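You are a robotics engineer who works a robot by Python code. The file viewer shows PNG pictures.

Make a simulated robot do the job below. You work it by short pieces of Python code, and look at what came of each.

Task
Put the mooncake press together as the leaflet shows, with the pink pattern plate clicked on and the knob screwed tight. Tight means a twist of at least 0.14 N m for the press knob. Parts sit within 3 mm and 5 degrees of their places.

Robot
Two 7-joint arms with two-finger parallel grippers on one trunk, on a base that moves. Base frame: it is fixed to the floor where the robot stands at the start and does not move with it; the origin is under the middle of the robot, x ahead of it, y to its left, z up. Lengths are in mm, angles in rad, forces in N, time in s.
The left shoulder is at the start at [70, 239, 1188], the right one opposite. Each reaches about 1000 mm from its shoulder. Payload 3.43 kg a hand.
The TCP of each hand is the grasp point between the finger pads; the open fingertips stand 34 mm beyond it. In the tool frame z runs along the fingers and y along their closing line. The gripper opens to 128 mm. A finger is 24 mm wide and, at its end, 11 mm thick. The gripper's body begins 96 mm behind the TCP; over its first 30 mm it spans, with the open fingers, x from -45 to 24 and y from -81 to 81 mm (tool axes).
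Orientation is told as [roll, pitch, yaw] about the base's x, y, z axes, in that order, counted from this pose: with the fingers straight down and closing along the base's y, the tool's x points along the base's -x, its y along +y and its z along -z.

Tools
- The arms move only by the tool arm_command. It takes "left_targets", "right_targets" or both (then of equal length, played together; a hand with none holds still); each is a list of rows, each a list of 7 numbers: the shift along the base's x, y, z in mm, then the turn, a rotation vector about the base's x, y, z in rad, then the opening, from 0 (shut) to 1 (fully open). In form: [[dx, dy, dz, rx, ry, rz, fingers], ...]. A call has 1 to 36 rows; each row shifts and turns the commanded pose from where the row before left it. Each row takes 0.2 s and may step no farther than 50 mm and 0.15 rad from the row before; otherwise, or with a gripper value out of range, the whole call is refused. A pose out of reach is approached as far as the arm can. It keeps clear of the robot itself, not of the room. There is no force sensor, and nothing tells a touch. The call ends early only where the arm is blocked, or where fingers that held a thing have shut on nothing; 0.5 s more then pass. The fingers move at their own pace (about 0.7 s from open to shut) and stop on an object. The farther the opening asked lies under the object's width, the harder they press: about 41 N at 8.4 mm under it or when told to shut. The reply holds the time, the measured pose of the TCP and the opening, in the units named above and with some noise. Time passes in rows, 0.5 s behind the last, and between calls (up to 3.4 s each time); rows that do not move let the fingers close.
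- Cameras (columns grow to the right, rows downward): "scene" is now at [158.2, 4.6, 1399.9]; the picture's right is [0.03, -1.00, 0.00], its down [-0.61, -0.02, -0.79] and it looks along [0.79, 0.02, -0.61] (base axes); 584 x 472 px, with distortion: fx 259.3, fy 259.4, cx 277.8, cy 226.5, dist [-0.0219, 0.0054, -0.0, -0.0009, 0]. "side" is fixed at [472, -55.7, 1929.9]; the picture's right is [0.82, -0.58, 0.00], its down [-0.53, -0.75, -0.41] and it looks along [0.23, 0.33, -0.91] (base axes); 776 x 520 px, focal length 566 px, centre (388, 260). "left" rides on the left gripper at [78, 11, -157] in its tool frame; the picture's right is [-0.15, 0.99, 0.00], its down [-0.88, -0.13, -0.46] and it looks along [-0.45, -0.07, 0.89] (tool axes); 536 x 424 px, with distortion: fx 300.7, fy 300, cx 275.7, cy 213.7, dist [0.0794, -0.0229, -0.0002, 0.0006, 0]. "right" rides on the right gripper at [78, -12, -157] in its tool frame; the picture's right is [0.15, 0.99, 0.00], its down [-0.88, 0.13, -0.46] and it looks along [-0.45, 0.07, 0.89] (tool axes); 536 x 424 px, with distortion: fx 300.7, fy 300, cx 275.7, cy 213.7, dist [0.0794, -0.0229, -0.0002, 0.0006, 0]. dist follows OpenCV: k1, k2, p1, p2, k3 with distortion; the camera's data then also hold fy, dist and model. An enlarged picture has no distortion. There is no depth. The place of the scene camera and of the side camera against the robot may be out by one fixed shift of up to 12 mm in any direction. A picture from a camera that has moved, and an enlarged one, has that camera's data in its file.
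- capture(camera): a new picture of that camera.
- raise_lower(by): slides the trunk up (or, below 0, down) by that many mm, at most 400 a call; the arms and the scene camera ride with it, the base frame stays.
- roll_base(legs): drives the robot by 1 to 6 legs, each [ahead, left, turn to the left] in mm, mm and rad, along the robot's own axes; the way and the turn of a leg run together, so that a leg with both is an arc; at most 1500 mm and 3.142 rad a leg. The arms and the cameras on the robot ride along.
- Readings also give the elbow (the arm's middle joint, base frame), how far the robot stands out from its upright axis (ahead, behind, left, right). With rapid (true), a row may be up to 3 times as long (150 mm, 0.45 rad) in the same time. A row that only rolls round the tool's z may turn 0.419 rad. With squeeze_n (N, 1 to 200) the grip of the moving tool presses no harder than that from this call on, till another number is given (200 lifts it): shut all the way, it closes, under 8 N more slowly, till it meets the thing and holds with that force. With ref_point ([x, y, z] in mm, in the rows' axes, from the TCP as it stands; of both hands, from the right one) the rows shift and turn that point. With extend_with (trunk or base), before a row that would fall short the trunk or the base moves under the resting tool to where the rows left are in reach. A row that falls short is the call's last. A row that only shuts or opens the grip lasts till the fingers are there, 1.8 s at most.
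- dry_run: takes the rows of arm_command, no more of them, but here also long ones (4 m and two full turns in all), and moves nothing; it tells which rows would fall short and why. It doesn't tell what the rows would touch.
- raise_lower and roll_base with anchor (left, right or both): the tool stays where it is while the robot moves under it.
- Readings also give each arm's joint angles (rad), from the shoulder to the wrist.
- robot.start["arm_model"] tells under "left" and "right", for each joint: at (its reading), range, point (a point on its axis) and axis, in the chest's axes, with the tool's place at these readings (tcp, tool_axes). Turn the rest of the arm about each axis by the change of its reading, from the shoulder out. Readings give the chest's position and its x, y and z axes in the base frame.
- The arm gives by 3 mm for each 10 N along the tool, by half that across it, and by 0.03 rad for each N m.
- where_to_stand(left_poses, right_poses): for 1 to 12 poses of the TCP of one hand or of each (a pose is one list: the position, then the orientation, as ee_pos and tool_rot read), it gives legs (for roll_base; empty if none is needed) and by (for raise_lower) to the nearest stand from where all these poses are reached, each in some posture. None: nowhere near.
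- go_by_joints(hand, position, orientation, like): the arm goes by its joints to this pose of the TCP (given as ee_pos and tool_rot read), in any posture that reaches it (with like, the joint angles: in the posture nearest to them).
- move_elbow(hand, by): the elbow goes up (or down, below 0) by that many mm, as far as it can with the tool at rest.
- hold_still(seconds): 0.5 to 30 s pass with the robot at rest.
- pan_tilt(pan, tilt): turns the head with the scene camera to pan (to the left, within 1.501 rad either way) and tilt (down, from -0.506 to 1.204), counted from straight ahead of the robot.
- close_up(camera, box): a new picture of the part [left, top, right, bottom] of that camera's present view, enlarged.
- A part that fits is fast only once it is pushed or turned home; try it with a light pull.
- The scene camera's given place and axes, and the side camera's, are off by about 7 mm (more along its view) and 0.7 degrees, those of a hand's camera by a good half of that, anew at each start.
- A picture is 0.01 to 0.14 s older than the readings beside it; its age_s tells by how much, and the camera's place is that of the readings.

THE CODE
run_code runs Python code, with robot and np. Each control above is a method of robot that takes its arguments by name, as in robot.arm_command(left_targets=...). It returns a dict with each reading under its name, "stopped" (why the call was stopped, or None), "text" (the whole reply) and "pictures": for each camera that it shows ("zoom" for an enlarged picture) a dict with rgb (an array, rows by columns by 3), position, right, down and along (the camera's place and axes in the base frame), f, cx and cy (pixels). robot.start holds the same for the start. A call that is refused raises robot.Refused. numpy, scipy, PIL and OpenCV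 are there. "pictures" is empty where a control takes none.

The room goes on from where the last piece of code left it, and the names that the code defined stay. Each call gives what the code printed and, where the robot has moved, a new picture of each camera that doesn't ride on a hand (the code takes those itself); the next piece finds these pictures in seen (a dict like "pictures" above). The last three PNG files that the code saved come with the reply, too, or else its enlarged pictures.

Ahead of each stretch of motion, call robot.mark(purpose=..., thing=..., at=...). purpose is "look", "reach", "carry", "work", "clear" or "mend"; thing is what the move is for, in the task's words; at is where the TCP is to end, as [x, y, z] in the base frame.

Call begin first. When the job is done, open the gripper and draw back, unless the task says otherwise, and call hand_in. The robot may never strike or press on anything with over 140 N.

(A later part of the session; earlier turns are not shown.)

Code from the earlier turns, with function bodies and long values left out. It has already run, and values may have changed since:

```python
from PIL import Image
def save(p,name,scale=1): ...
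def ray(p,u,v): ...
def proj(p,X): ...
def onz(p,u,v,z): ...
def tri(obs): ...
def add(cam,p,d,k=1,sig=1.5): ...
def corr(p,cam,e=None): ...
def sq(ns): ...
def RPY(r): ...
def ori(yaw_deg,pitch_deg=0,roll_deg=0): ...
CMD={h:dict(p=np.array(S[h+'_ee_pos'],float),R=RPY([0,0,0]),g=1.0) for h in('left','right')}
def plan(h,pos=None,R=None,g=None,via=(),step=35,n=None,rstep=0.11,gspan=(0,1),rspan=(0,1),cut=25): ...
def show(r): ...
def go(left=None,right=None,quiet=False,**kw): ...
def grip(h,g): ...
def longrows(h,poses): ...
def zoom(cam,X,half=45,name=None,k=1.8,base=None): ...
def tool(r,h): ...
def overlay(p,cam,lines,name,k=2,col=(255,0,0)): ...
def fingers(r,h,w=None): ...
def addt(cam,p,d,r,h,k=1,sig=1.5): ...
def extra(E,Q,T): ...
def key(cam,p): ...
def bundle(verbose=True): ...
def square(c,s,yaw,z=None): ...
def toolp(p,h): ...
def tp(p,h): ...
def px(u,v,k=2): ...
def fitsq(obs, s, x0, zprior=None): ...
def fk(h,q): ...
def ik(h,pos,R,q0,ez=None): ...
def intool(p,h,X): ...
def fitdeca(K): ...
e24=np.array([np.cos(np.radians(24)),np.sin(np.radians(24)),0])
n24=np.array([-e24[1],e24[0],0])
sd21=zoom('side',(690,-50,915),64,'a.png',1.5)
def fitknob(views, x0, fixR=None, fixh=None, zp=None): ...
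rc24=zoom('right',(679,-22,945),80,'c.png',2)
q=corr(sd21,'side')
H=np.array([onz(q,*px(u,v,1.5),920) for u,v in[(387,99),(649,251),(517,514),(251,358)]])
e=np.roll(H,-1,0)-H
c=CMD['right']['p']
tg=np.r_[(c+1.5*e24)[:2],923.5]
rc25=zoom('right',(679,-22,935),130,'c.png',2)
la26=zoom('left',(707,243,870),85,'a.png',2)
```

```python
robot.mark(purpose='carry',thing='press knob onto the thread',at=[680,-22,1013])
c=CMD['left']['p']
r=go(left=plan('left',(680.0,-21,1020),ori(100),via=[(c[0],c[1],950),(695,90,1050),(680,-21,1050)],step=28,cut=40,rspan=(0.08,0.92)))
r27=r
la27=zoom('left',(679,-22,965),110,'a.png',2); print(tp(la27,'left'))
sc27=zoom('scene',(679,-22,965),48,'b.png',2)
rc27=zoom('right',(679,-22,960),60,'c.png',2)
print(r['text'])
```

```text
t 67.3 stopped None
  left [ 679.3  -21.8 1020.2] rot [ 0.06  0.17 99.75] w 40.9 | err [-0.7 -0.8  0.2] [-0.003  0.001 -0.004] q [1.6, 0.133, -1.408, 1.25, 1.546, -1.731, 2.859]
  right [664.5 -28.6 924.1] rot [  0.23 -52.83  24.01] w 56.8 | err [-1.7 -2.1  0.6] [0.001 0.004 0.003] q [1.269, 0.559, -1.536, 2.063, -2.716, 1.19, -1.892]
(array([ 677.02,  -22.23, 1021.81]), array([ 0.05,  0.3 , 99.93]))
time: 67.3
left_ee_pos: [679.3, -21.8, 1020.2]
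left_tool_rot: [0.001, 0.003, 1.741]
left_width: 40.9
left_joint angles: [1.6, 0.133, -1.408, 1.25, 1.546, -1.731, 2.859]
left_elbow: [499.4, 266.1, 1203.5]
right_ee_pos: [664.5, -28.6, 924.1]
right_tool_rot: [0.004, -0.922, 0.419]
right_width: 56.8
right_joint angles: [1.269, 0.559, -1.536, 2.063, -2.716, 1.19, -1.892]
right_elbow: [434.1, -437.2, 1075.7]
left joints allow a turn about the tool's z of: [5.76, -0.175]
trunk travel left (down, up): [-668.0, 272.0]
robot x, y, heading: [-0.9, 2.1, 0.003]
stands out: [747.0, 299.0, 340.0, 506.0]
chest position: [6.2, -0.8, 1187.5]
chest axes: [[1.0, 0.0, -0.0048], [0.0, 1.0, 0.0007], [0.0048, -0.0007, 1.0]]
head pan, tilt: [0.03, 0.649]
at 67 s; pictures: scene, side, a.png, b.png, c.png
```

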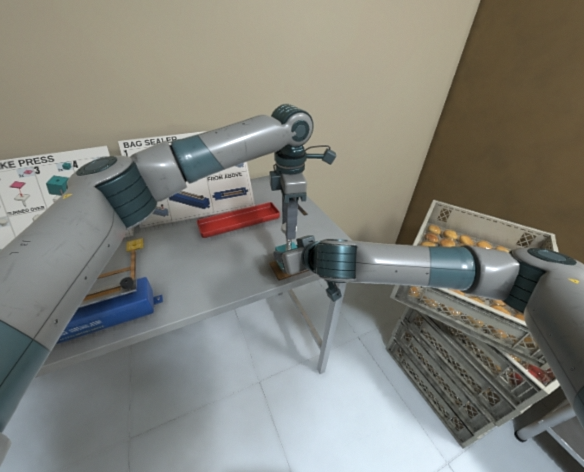

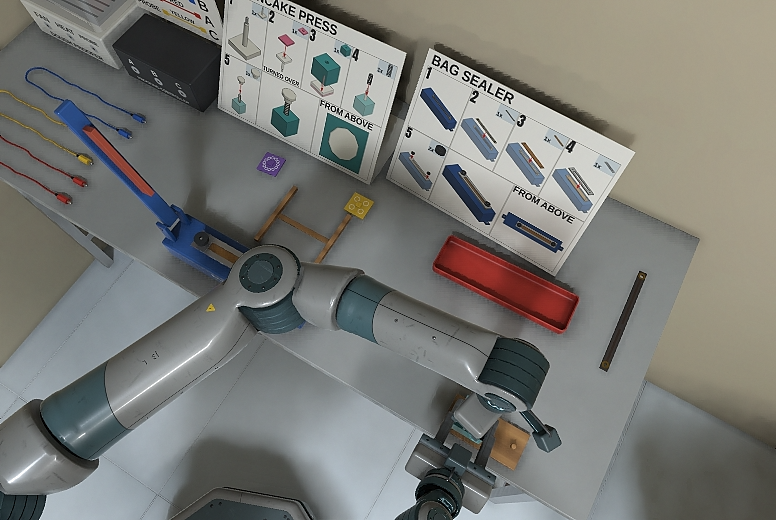

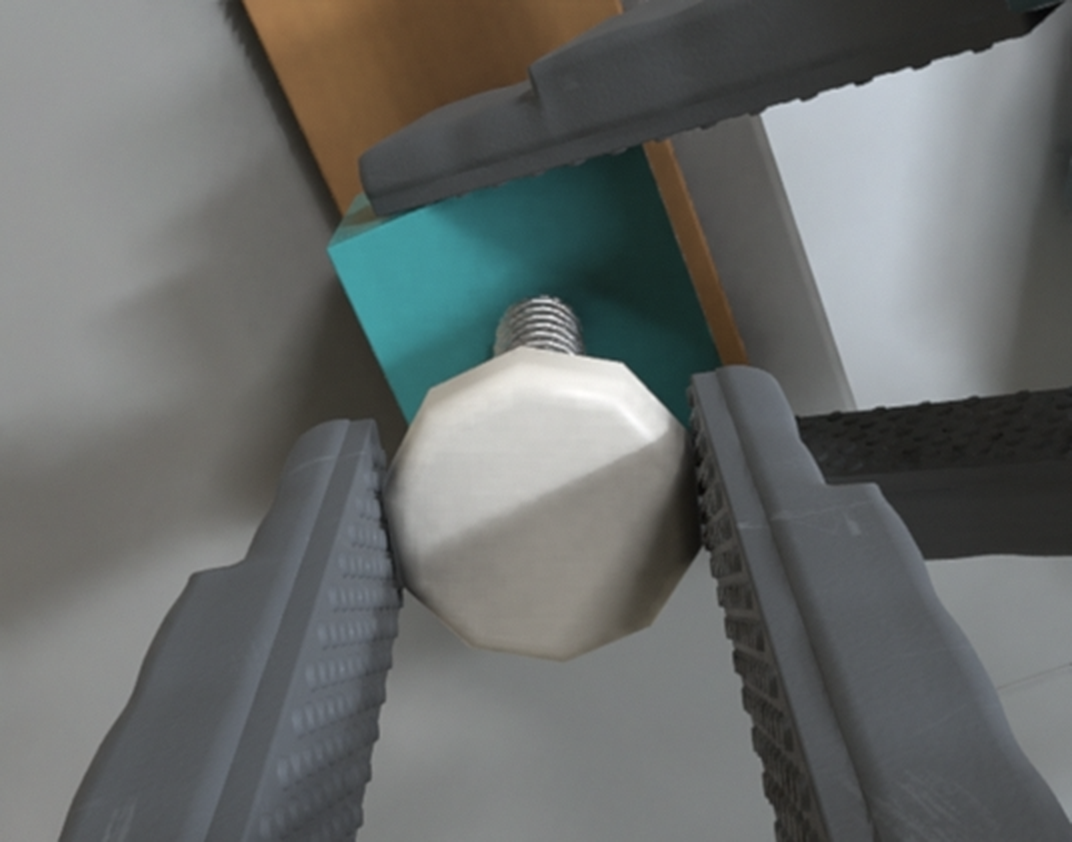

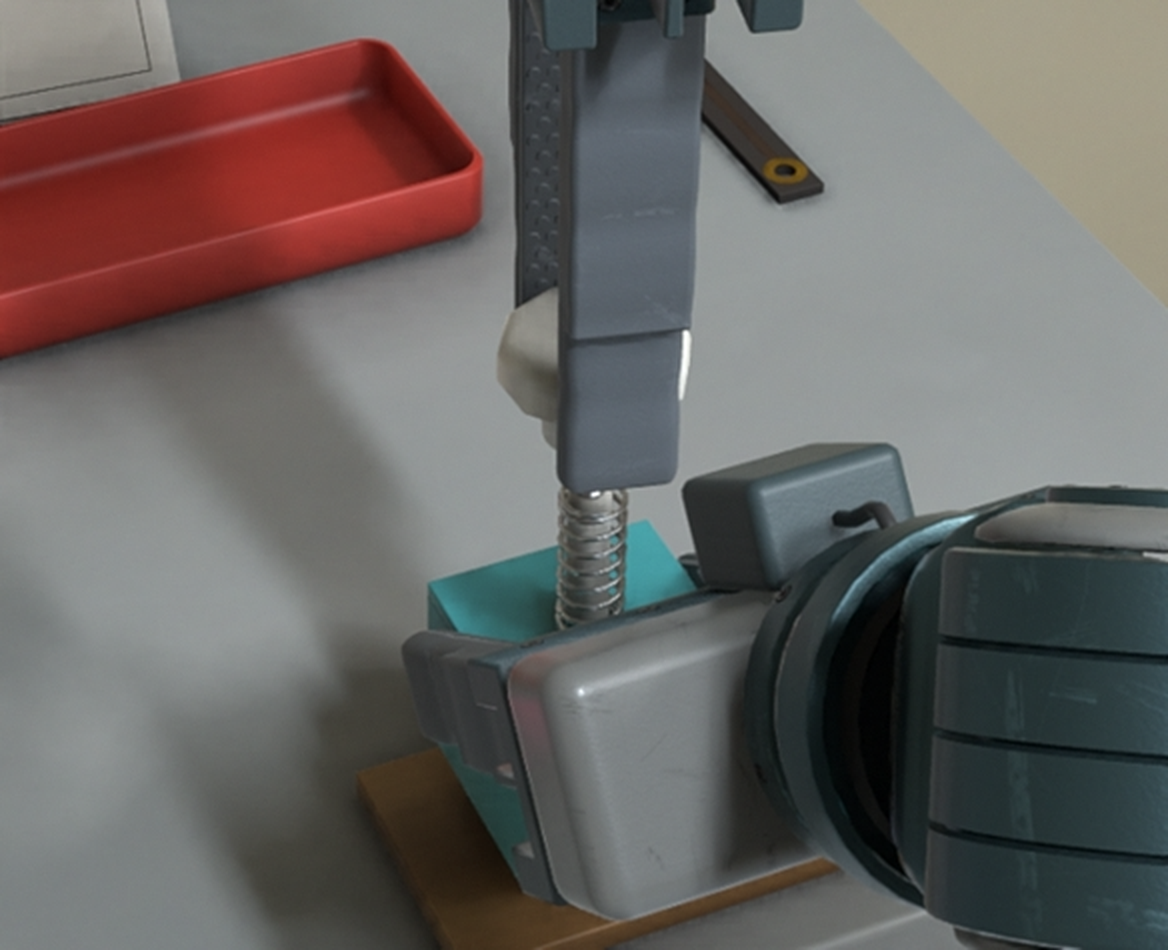

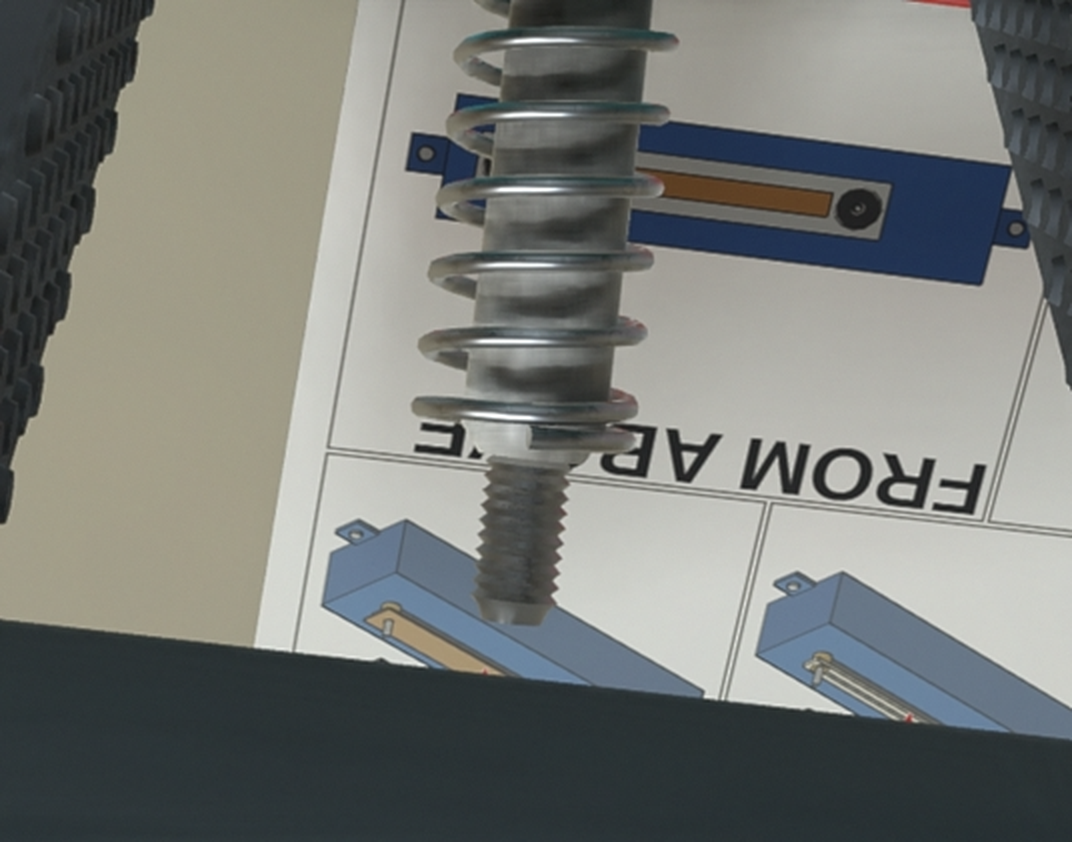

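```python
v27=('left',la27,[(429,389),(520,346),(623,363)],[(649,628),(563,661),(470,645)])
k27=fitknob([v27],[679,-22,1000,21,7,169.5+75],fixR=21,fixh=6.9);print(k27,intool(la27,'left',k27[0][:3]))
v26=('left',la26,[(380,280),(498,223),(628,246)],[(668,584),(555,632),(434,612)])
k26=fitknob([v26],[707,241,871,21,7,169],fixR=21,fixh=6.9);print(k26,intool(la26,'left',k26[0][:3]))
q=corr(la27,'left')
for z in(919,920,921,922):
    A=[onz(q,*px(*uv),z) for uv in[(327,248),(409,424),(643,147),(721,364)]]
    e=(A[1]-A[0])+(A[3]-A[2]); e/=np.linalg.norm(e); n=np.array([-e[1],e[0],0])
    wd=((A[2]+A[3])/2-(A[0]+A[1])/2)@n; C=A[0]+n*wd/2+e*28
    print(z,wd,C,C-k27[0][:3])
lb27=zoom('left',(679,-22,935),45,'a.png',2)
```

```text
(array([ 678.352,  -20.465, 1000.022,   21.   ,    6.9  ,  243.093]), 0.67) [-1.622 -1.641 21.783]
(array([708.732, 242.784, 873.347,  21.   ,   6.9  , 169.493]), 0.32) [-1.139 -1.399 20.317]
919 56.417654773997214 [678.904 -21.414 919.   ] [  0.553  -0.948 -81.022]
920 56.19624739265369 [678.867 -21.599 920.   ] [  0.516  -1.134 -80.022]
921 55.9748400113103 [678.831 -21.785 921.   ] [  0.479  -1.32  -79.022]
922 55.75343262996688 [678.794 -21.971 922.   ] [  0.442  -1.506 -78.022]
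at 67 s; pictures: a.png
```

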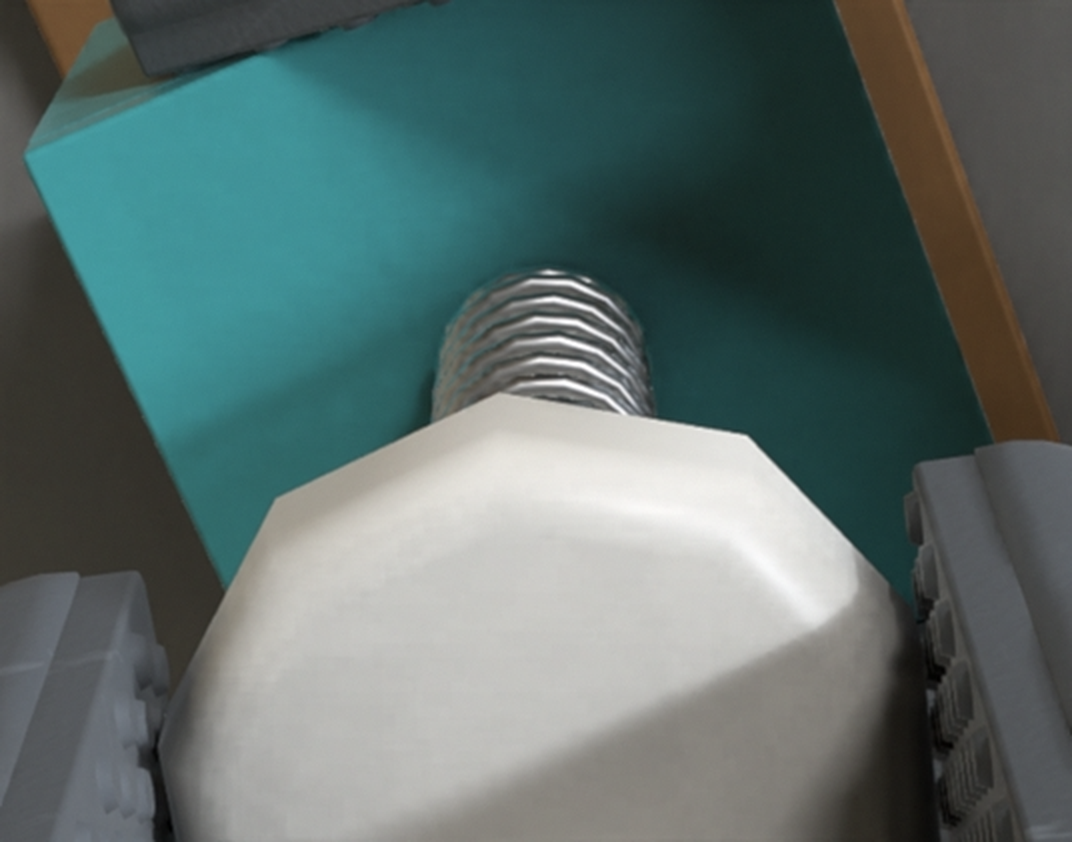

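```python
r=go(left=[[0.3,-0.5,-2.5,0,0,0,0],[0,0,-2.5,0,0,0,0]])
la28=zoom('left',(679,-22,935),45,'a.png',2); print(tp(la28,'left'))
rc28=zoom('right',(679,-22,960),60,'c.png',2)
```

```text
t 68.0 stopped None
  left [ 679.   -23.  1015.5] rot [ 0.06  0.17 99.75] w 40.9 | err [-1.3 -1.5  0.5] [-0.003  0.001 -0.004] q [1.593, 0.133, -1.412, 1.25, 1.541, -1.726, 2.859]
  right [664.5 -28.5 924.1] rot [  0.23 -52.83  24.01] w 56.8 | err [-1.7 -2.   0.6] [0.001 0.004 0.003] q [1.269, 0.559, -1.536, 2.063, -2.716, 1.19, -1.892]
(array([ 677.51,  -23.2 , 1016.73]), array([-0.05,  0.23, 99.88]))
at 68 s; pictures: scene, side, a.png, c.png
```

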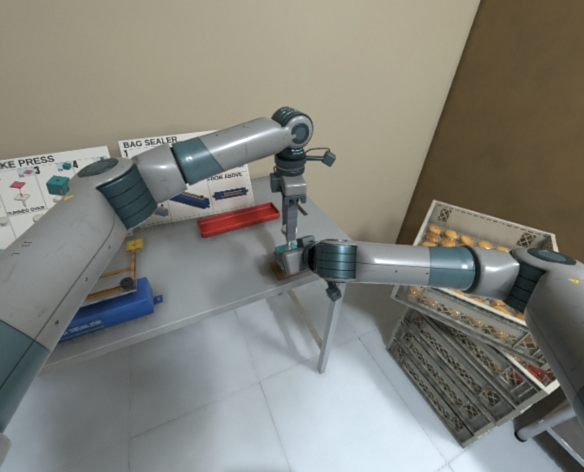

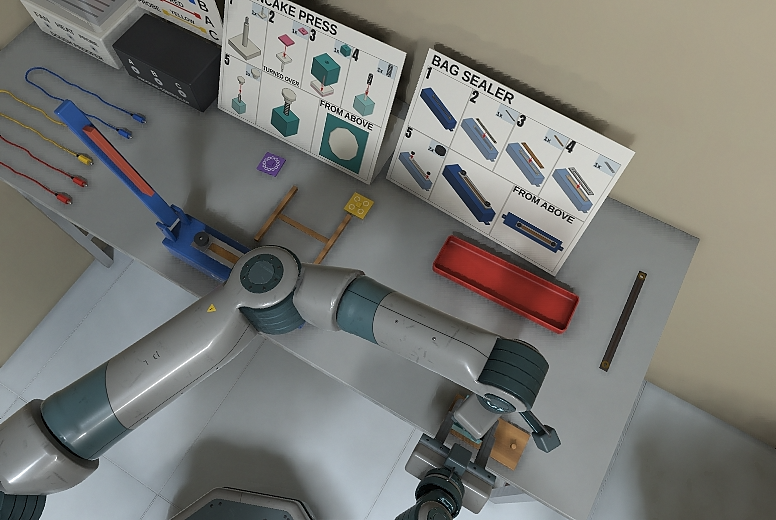

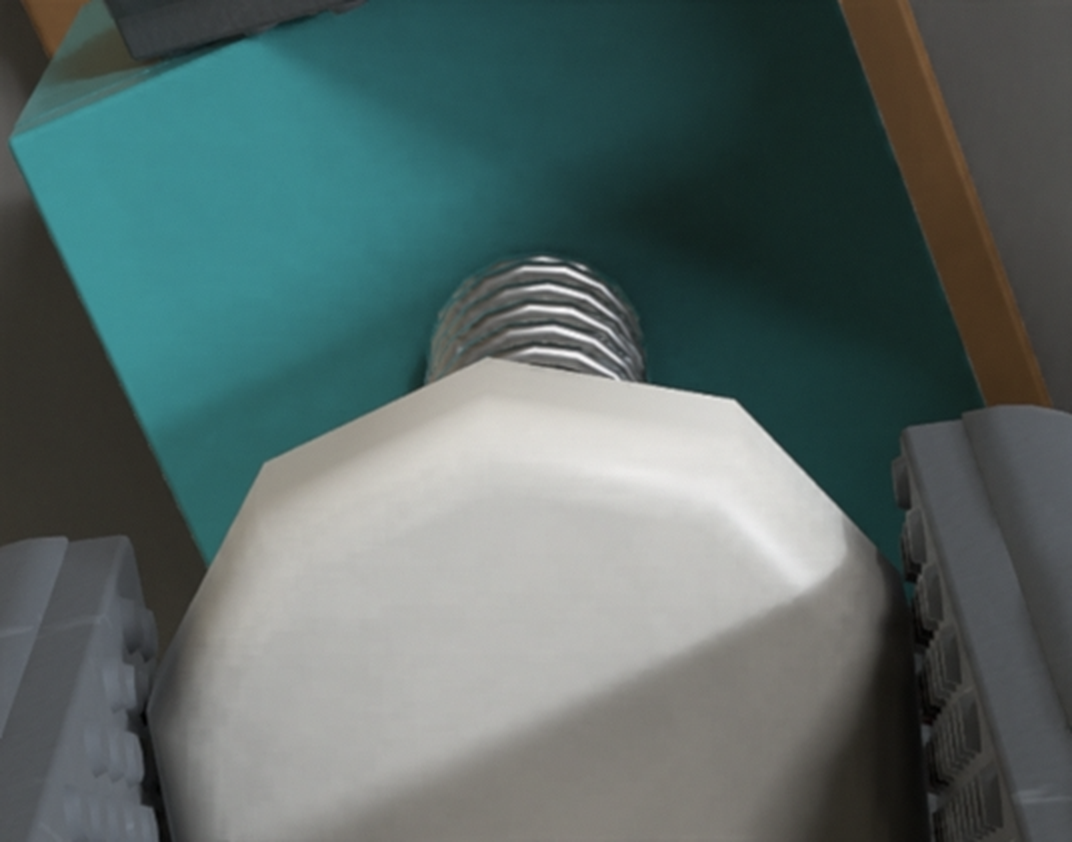

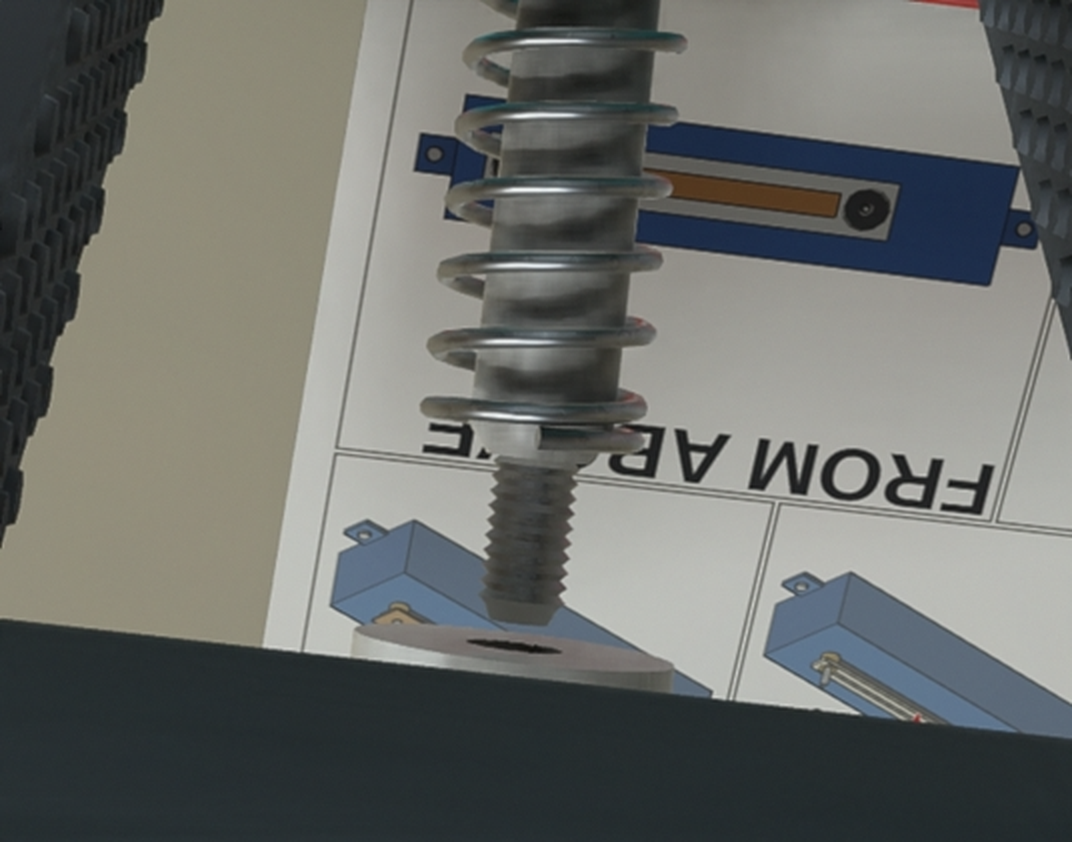

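```python
q=corr(la28,'left')
k28=fitknob([('left',la28,[(264,463),(489,357),(736,399)],[])],[679,-22,995,21,7,243],fixR=21,fixh=6.9);print(k28)
sp=onz(q,*px(536,372),924); print(sp, sp-k28[0][:3])
r=go(left=[[0,0.1,-1.5,0,0,0,0],[0,0,-1.5,0,0,0,0],[0,0,-1.2,0,0,0,0],[0,0,-0.8,0,0,0,0]])
BOX=None
def rview(name='c.png'):
    z=robot.close_up(camera='right',box=[200,205,330,308])['pictures']['zoom']
    if name: Image.fromarray(z['rgb'][::-1,::-1]).resize((1072,848),Image.LANCZOS).save(name)
    return z
def lview(name='a.png'):
    z=robot.close_up(camera='left',box=[176,110,376,268])['pictures']['zoom']
    if name: save(z,name,2)
    return z
rc29=rview(); la29=lview()
```

```text
(array([678.647, -21.796, 996.204,  21.   ,   6.9  , 243.543]), 0.2)
[679.167 -22.171 924.   ] [  0.52   -0.375 -72.204]
t 69.1 stopped None
  left [ 679.5  -22.5 1012.7] rot [ 0.06  0.17 99.75] w 40.9 | err [-0.8 -1.1  2.7] [-0.003  0.001 -0.004] q [1.588, 0.133, -1.414, 1.25, 1.536, -1.721, 2.857]
  right [664.5 -28.5 924.1] rot [  0.23 -52.83  24.01] w 56.8 | err [-1.7 -2.   0.6] [0.001 0.004 0.003] q [1.269, 0.559, -1.536, 2.063, -2.716, 1.19, -1.892]
at 69 s; pictures: scene, side, c.png, a.png
```

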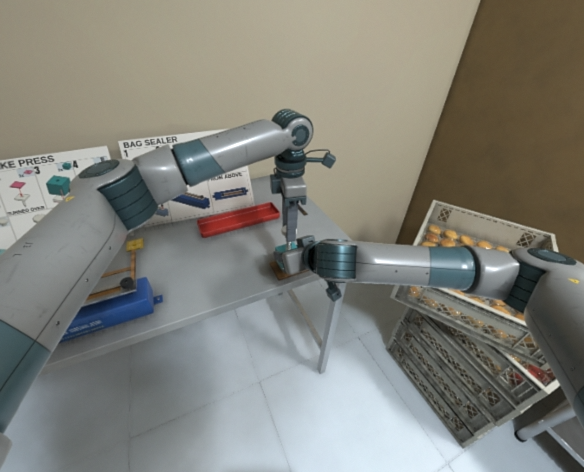

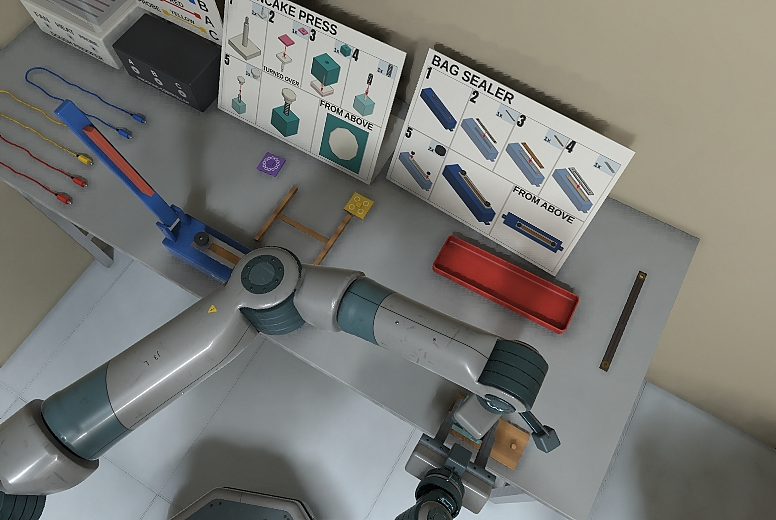

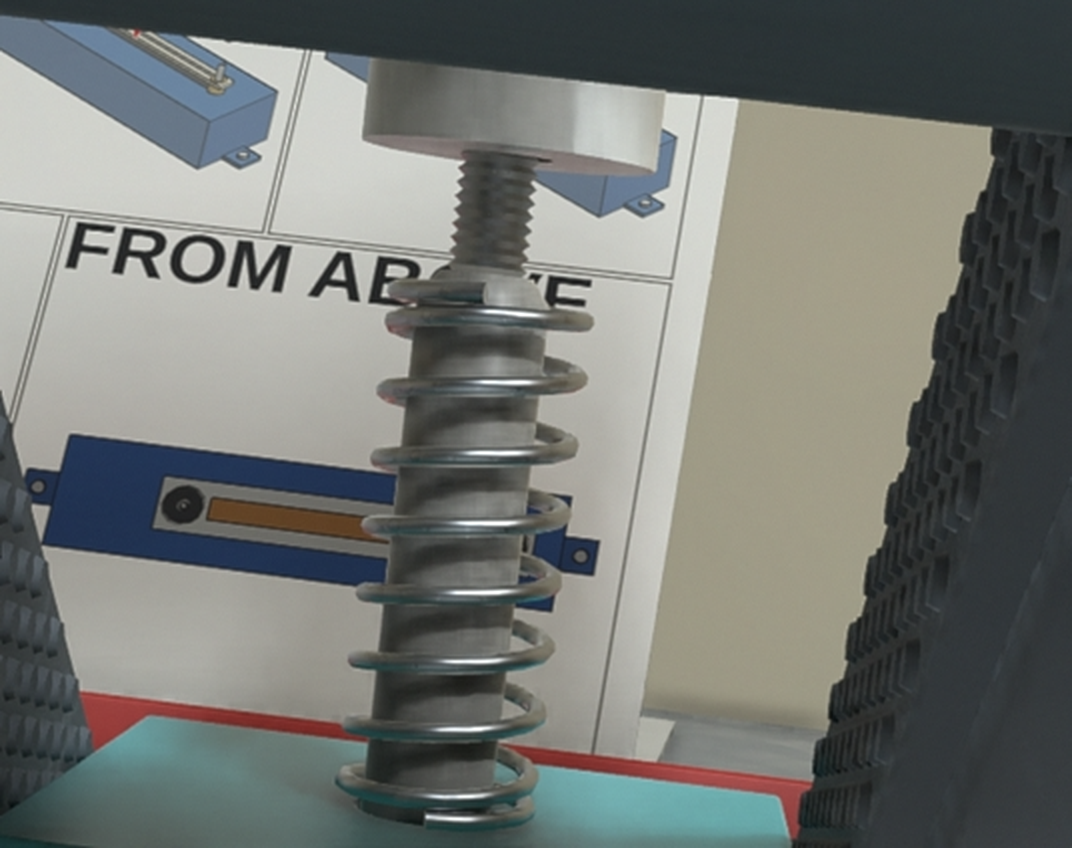

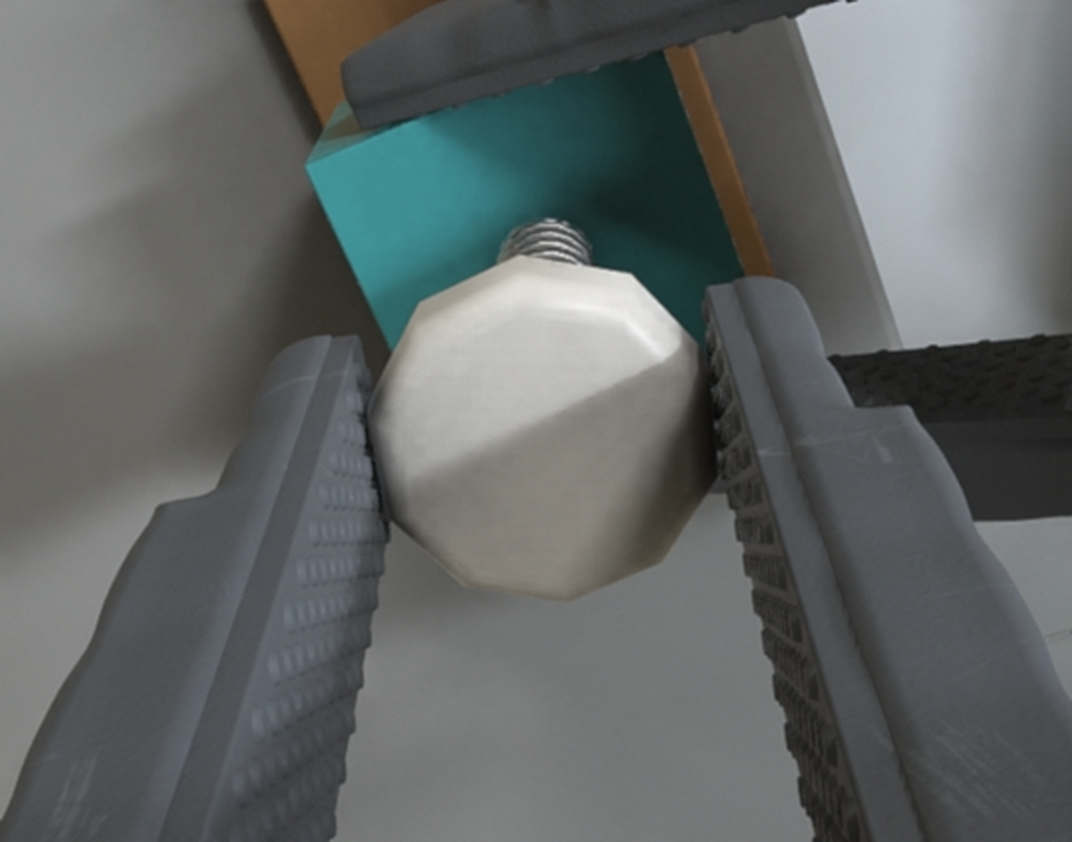

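```python
robot.mark(purpose='work',thing='screw the press knob on',at=[680,-22,1004])
def turn(a,n,g=0,dz=0): return [[0,0,dz/n,0,0,a/n,g] for _ in range(n)]
d=0.5*n24
r=go(left=[[float(d[0]),float(d[1]),-0.7,0,0,-0.1,0]]+turn(-2.4,8))
rc30=rview(); la30=lview()
```

```text
t 71.4 stopped None
  left [ 679.   -21.8 1009.7] rot [ -0.17   0.23 -43.14] w 40.9 | err [-1.1 -0.9  0.4] [0.001 0.005 0.002] q [1.587, 0.131, -1.419, 1.25, 1.536, -1.723, 0.365]
  right [664.5 -28.5 924.1] rot [  0.23 -52.83  24.01] w 56.8 | err [-1.7 -2.   0.6] [0.001 0.004 0.003] q [1.265, 0.559, -1.538, 2.061, -2.721, 1.189, -1.89]
at 71 s; pictures: scene, side, c.png, a.png
```

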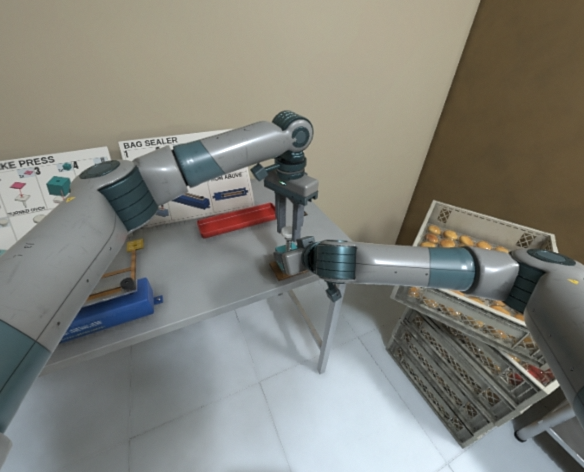

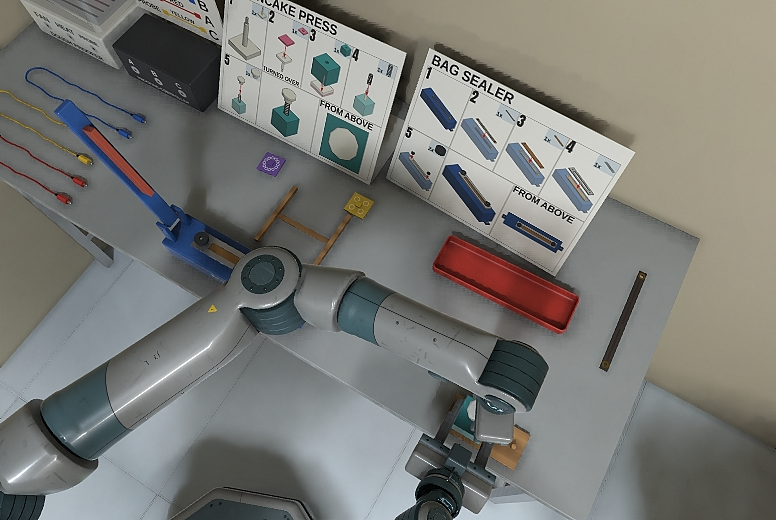

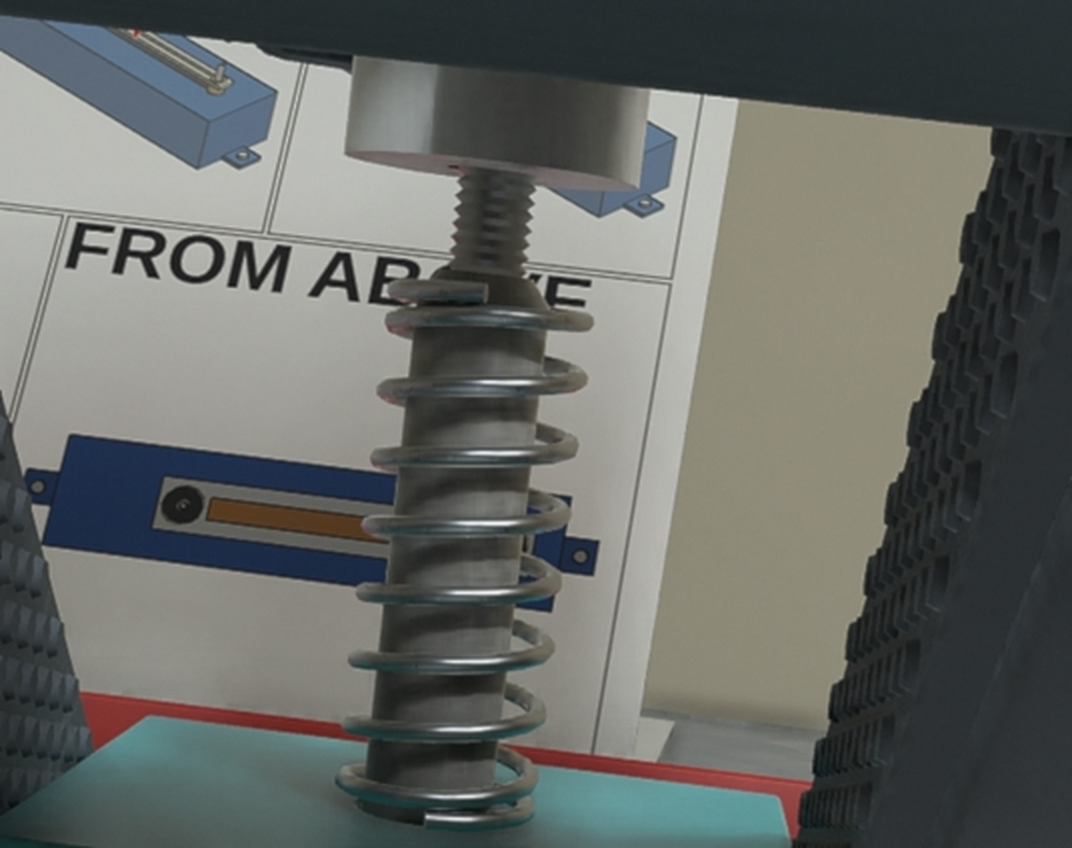

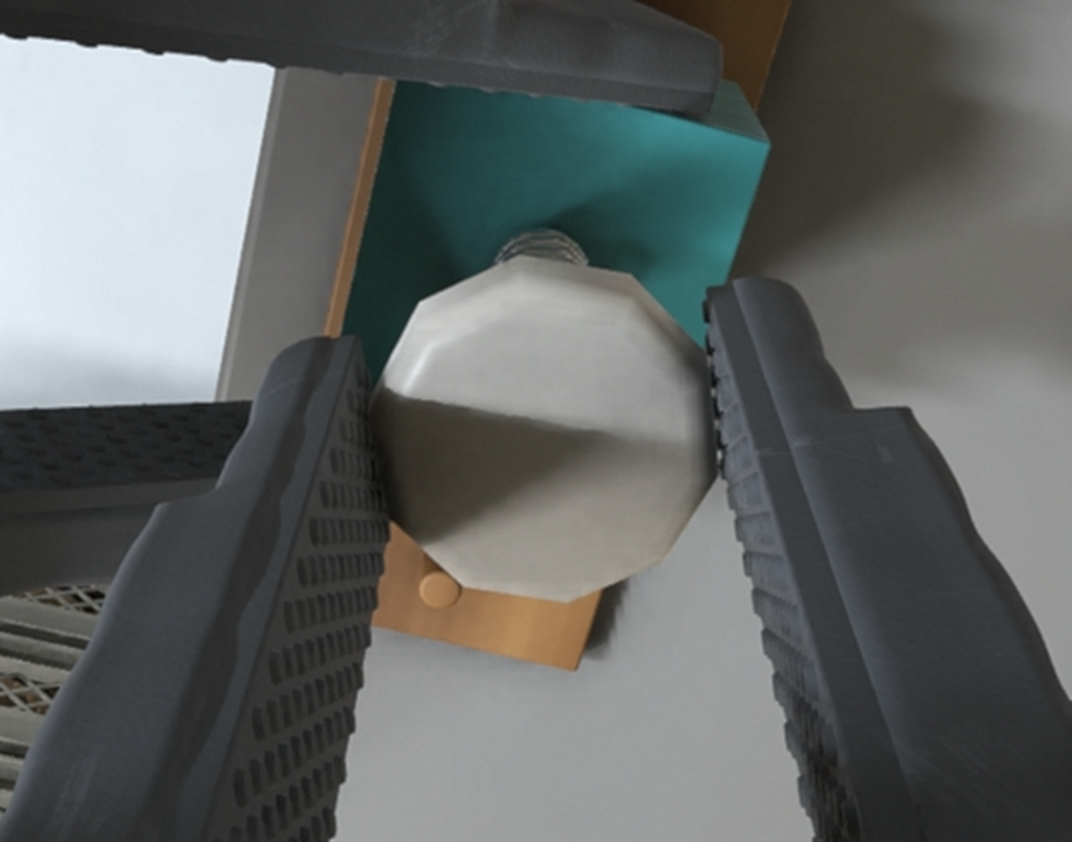

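```python
d=-0.2*n24
r=go(left=[[float(d[0]),float(d[1]),-1.25,0,0,0,0],[0,0,-1.25,0,0,0,0]])
rc31=rview(); la31=lview()
```

```text
t 72.1 stopped None
  left [ 679.7  -22.4 1009.1] rot [ -0.06   0.23 -42.97] w 40.9 | err [-0.5 -1.3  2.3] [0.002 0.004 0.005] q [1.583, 0.129, -1.421, 1.248, 1.532, -1.719, 0.365]
  right [664.5 -28.5 924.1] rot [  0.23 -52.83  24.01] w 56.8 | err [-1.7 -2.   0.6] [0.001 0.004 0.003] q [1.265, 0.559, -1.538, 2.061, -2.721, 1.189, -1.89]
at 72 s; pictures: scene, side, c.png, a.png
```

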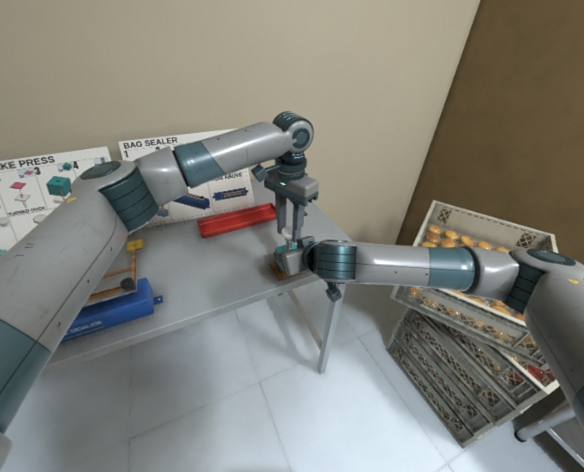

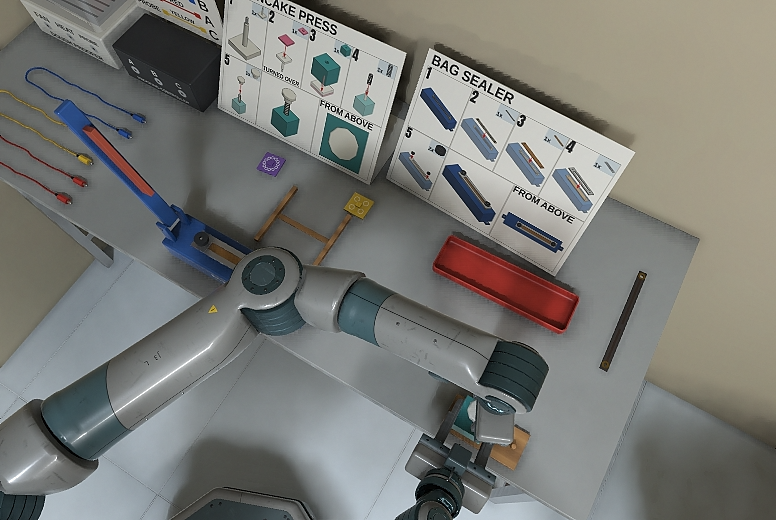

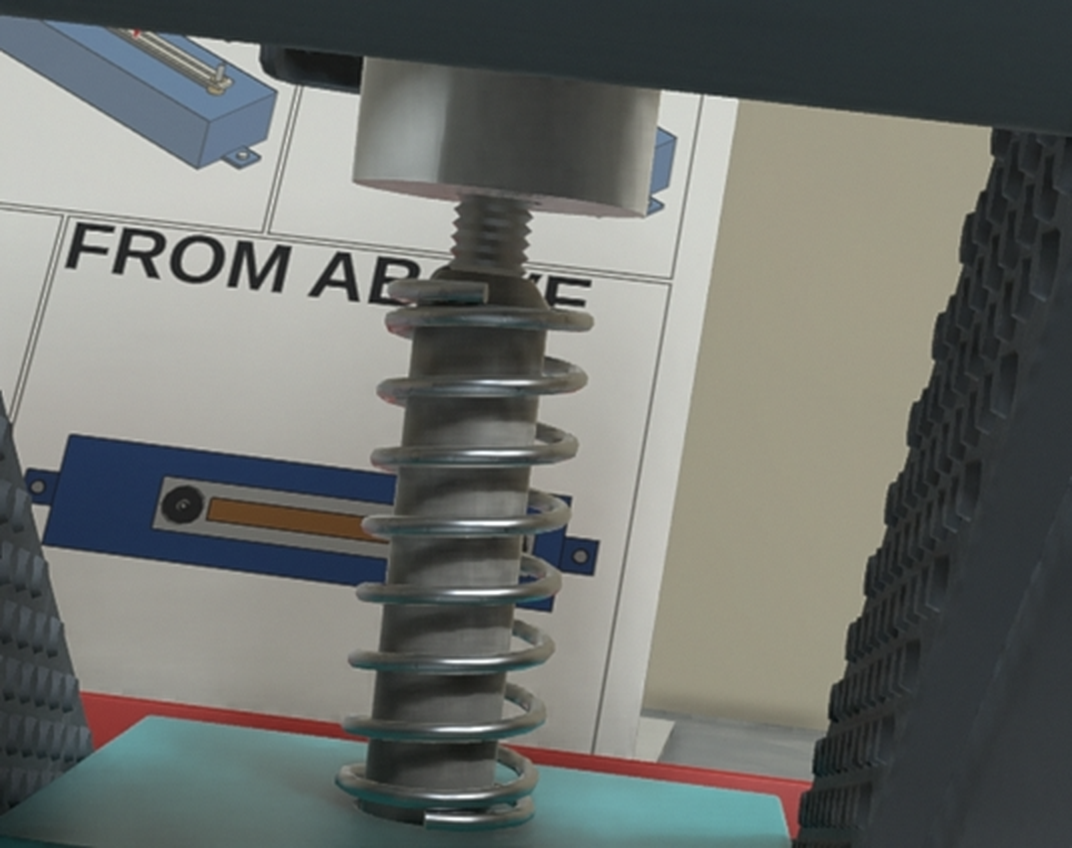

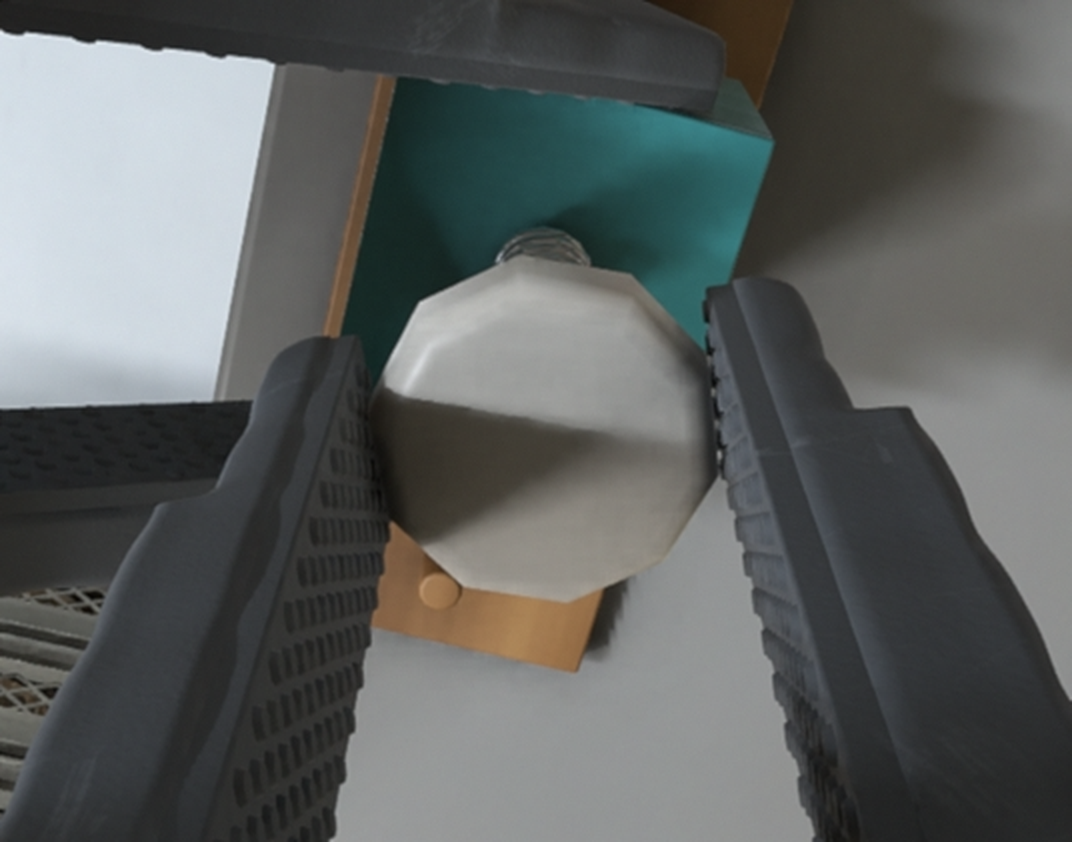

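```python
r=go(left=[[0,0.1,-1.5,0,0,0,0],[0,0,-1.5,0,0,0,0]])
rc32=rview(); la32=lview()
```

```text
t 72.7 stopped None
  left [ 679.5  -22.3 1007. ] rot [ -0.11   0.11 -42.97] w 40.9 | err [-0.7 -1.3  3.2] [-0.     0.003  0.005] q [1.595, 0.133, -1.442, 1.251, 1.55, -1.705, 0.368]
  right [664.2 -28.5 924.1] rot [  0.23 -52.83  24.01] w 56.8 | err [-2.  -2.   0.6] [0.001 0.004 0.003] q [1.269, 0.559, -1.536, 2.063, -2.716, 1.19, -1.892]
at 73 s; pictures: scene, side, c.png, a.png
```

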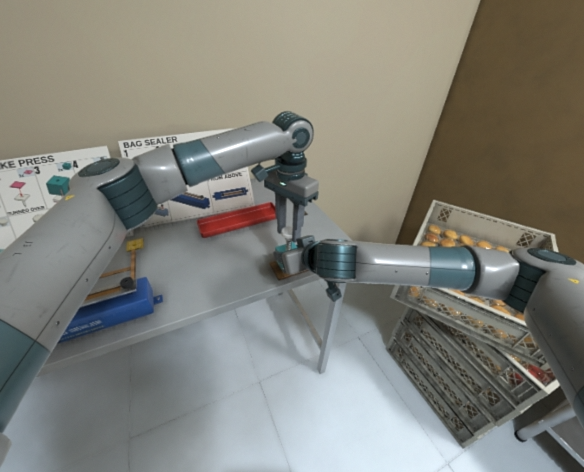

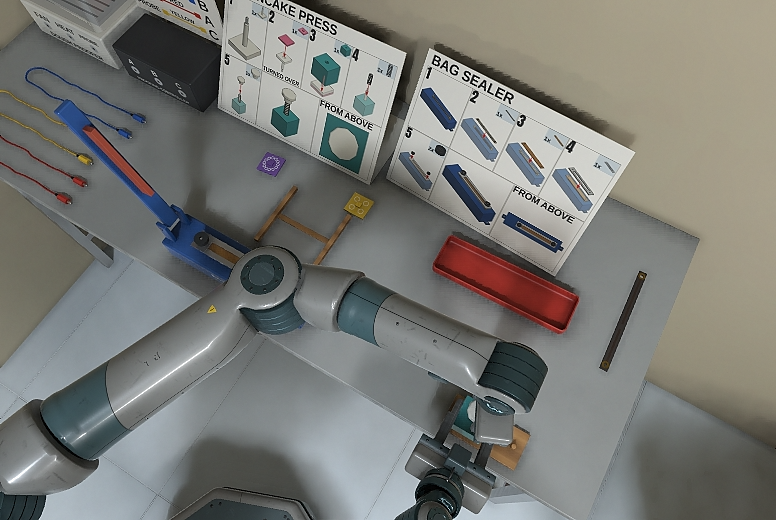

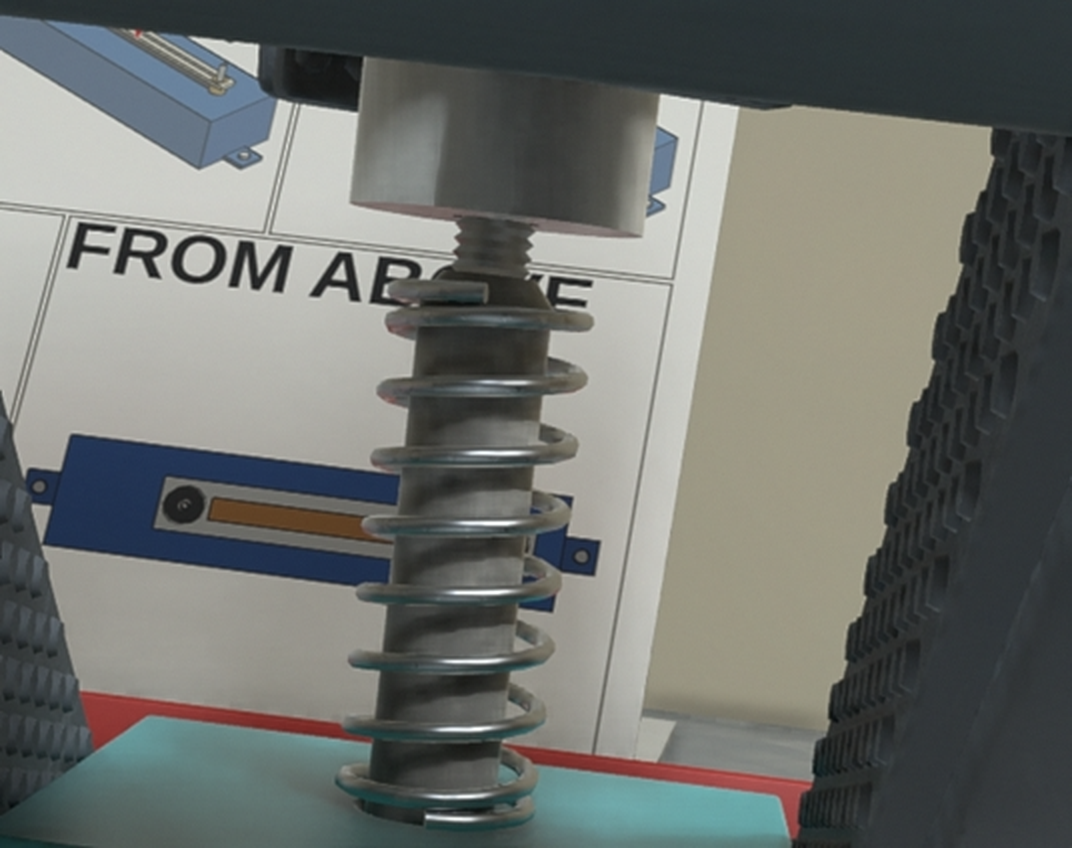

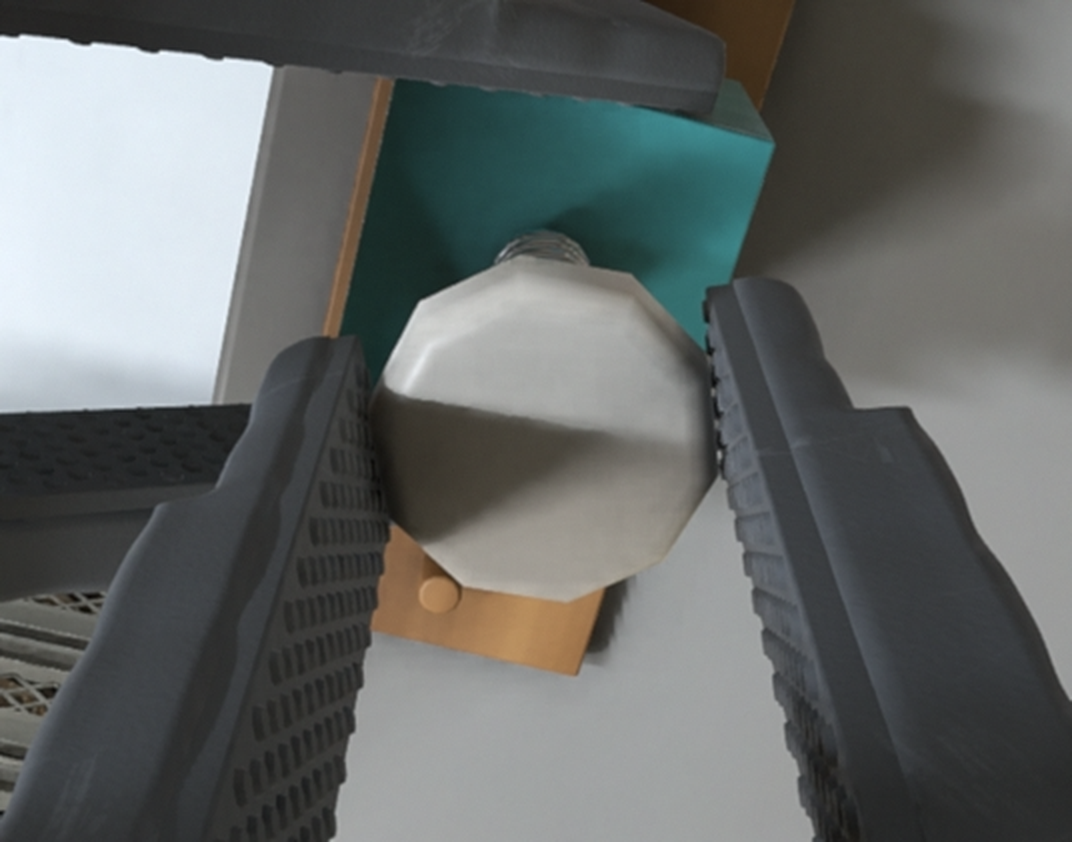

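```python
r=go(left=[[0,0,0,0,0,-0.2,0]]+turn(-2.8,8)+[[0,0,0,0,0,-0.2,0]])
rc33=rview(); la33=lview()
```

```text
t 75.4 stopped None
  left [ 679.5  -22.7 1006.5] rot [ -0.06   0.   133.27] w 40.9 | err [-0.7 -1.7  2.7] [ 0.001 -0.001 -0.003] q [1.585, 0.134, -1.44, 1.257, 1.538, -1.7, -2.836]
  right [664.3 -28.5 924.1] rot [  0.29 -52.83  23.95] w 56.8 | err [-1.9 -2.   0.6] [0.002 0.004 0.003] q [1.26, 0.557, -1.539, 2.058, -2.726, 1.185, -1.89]
at 75 s; pictures: scene, side, c.png, a.png
```

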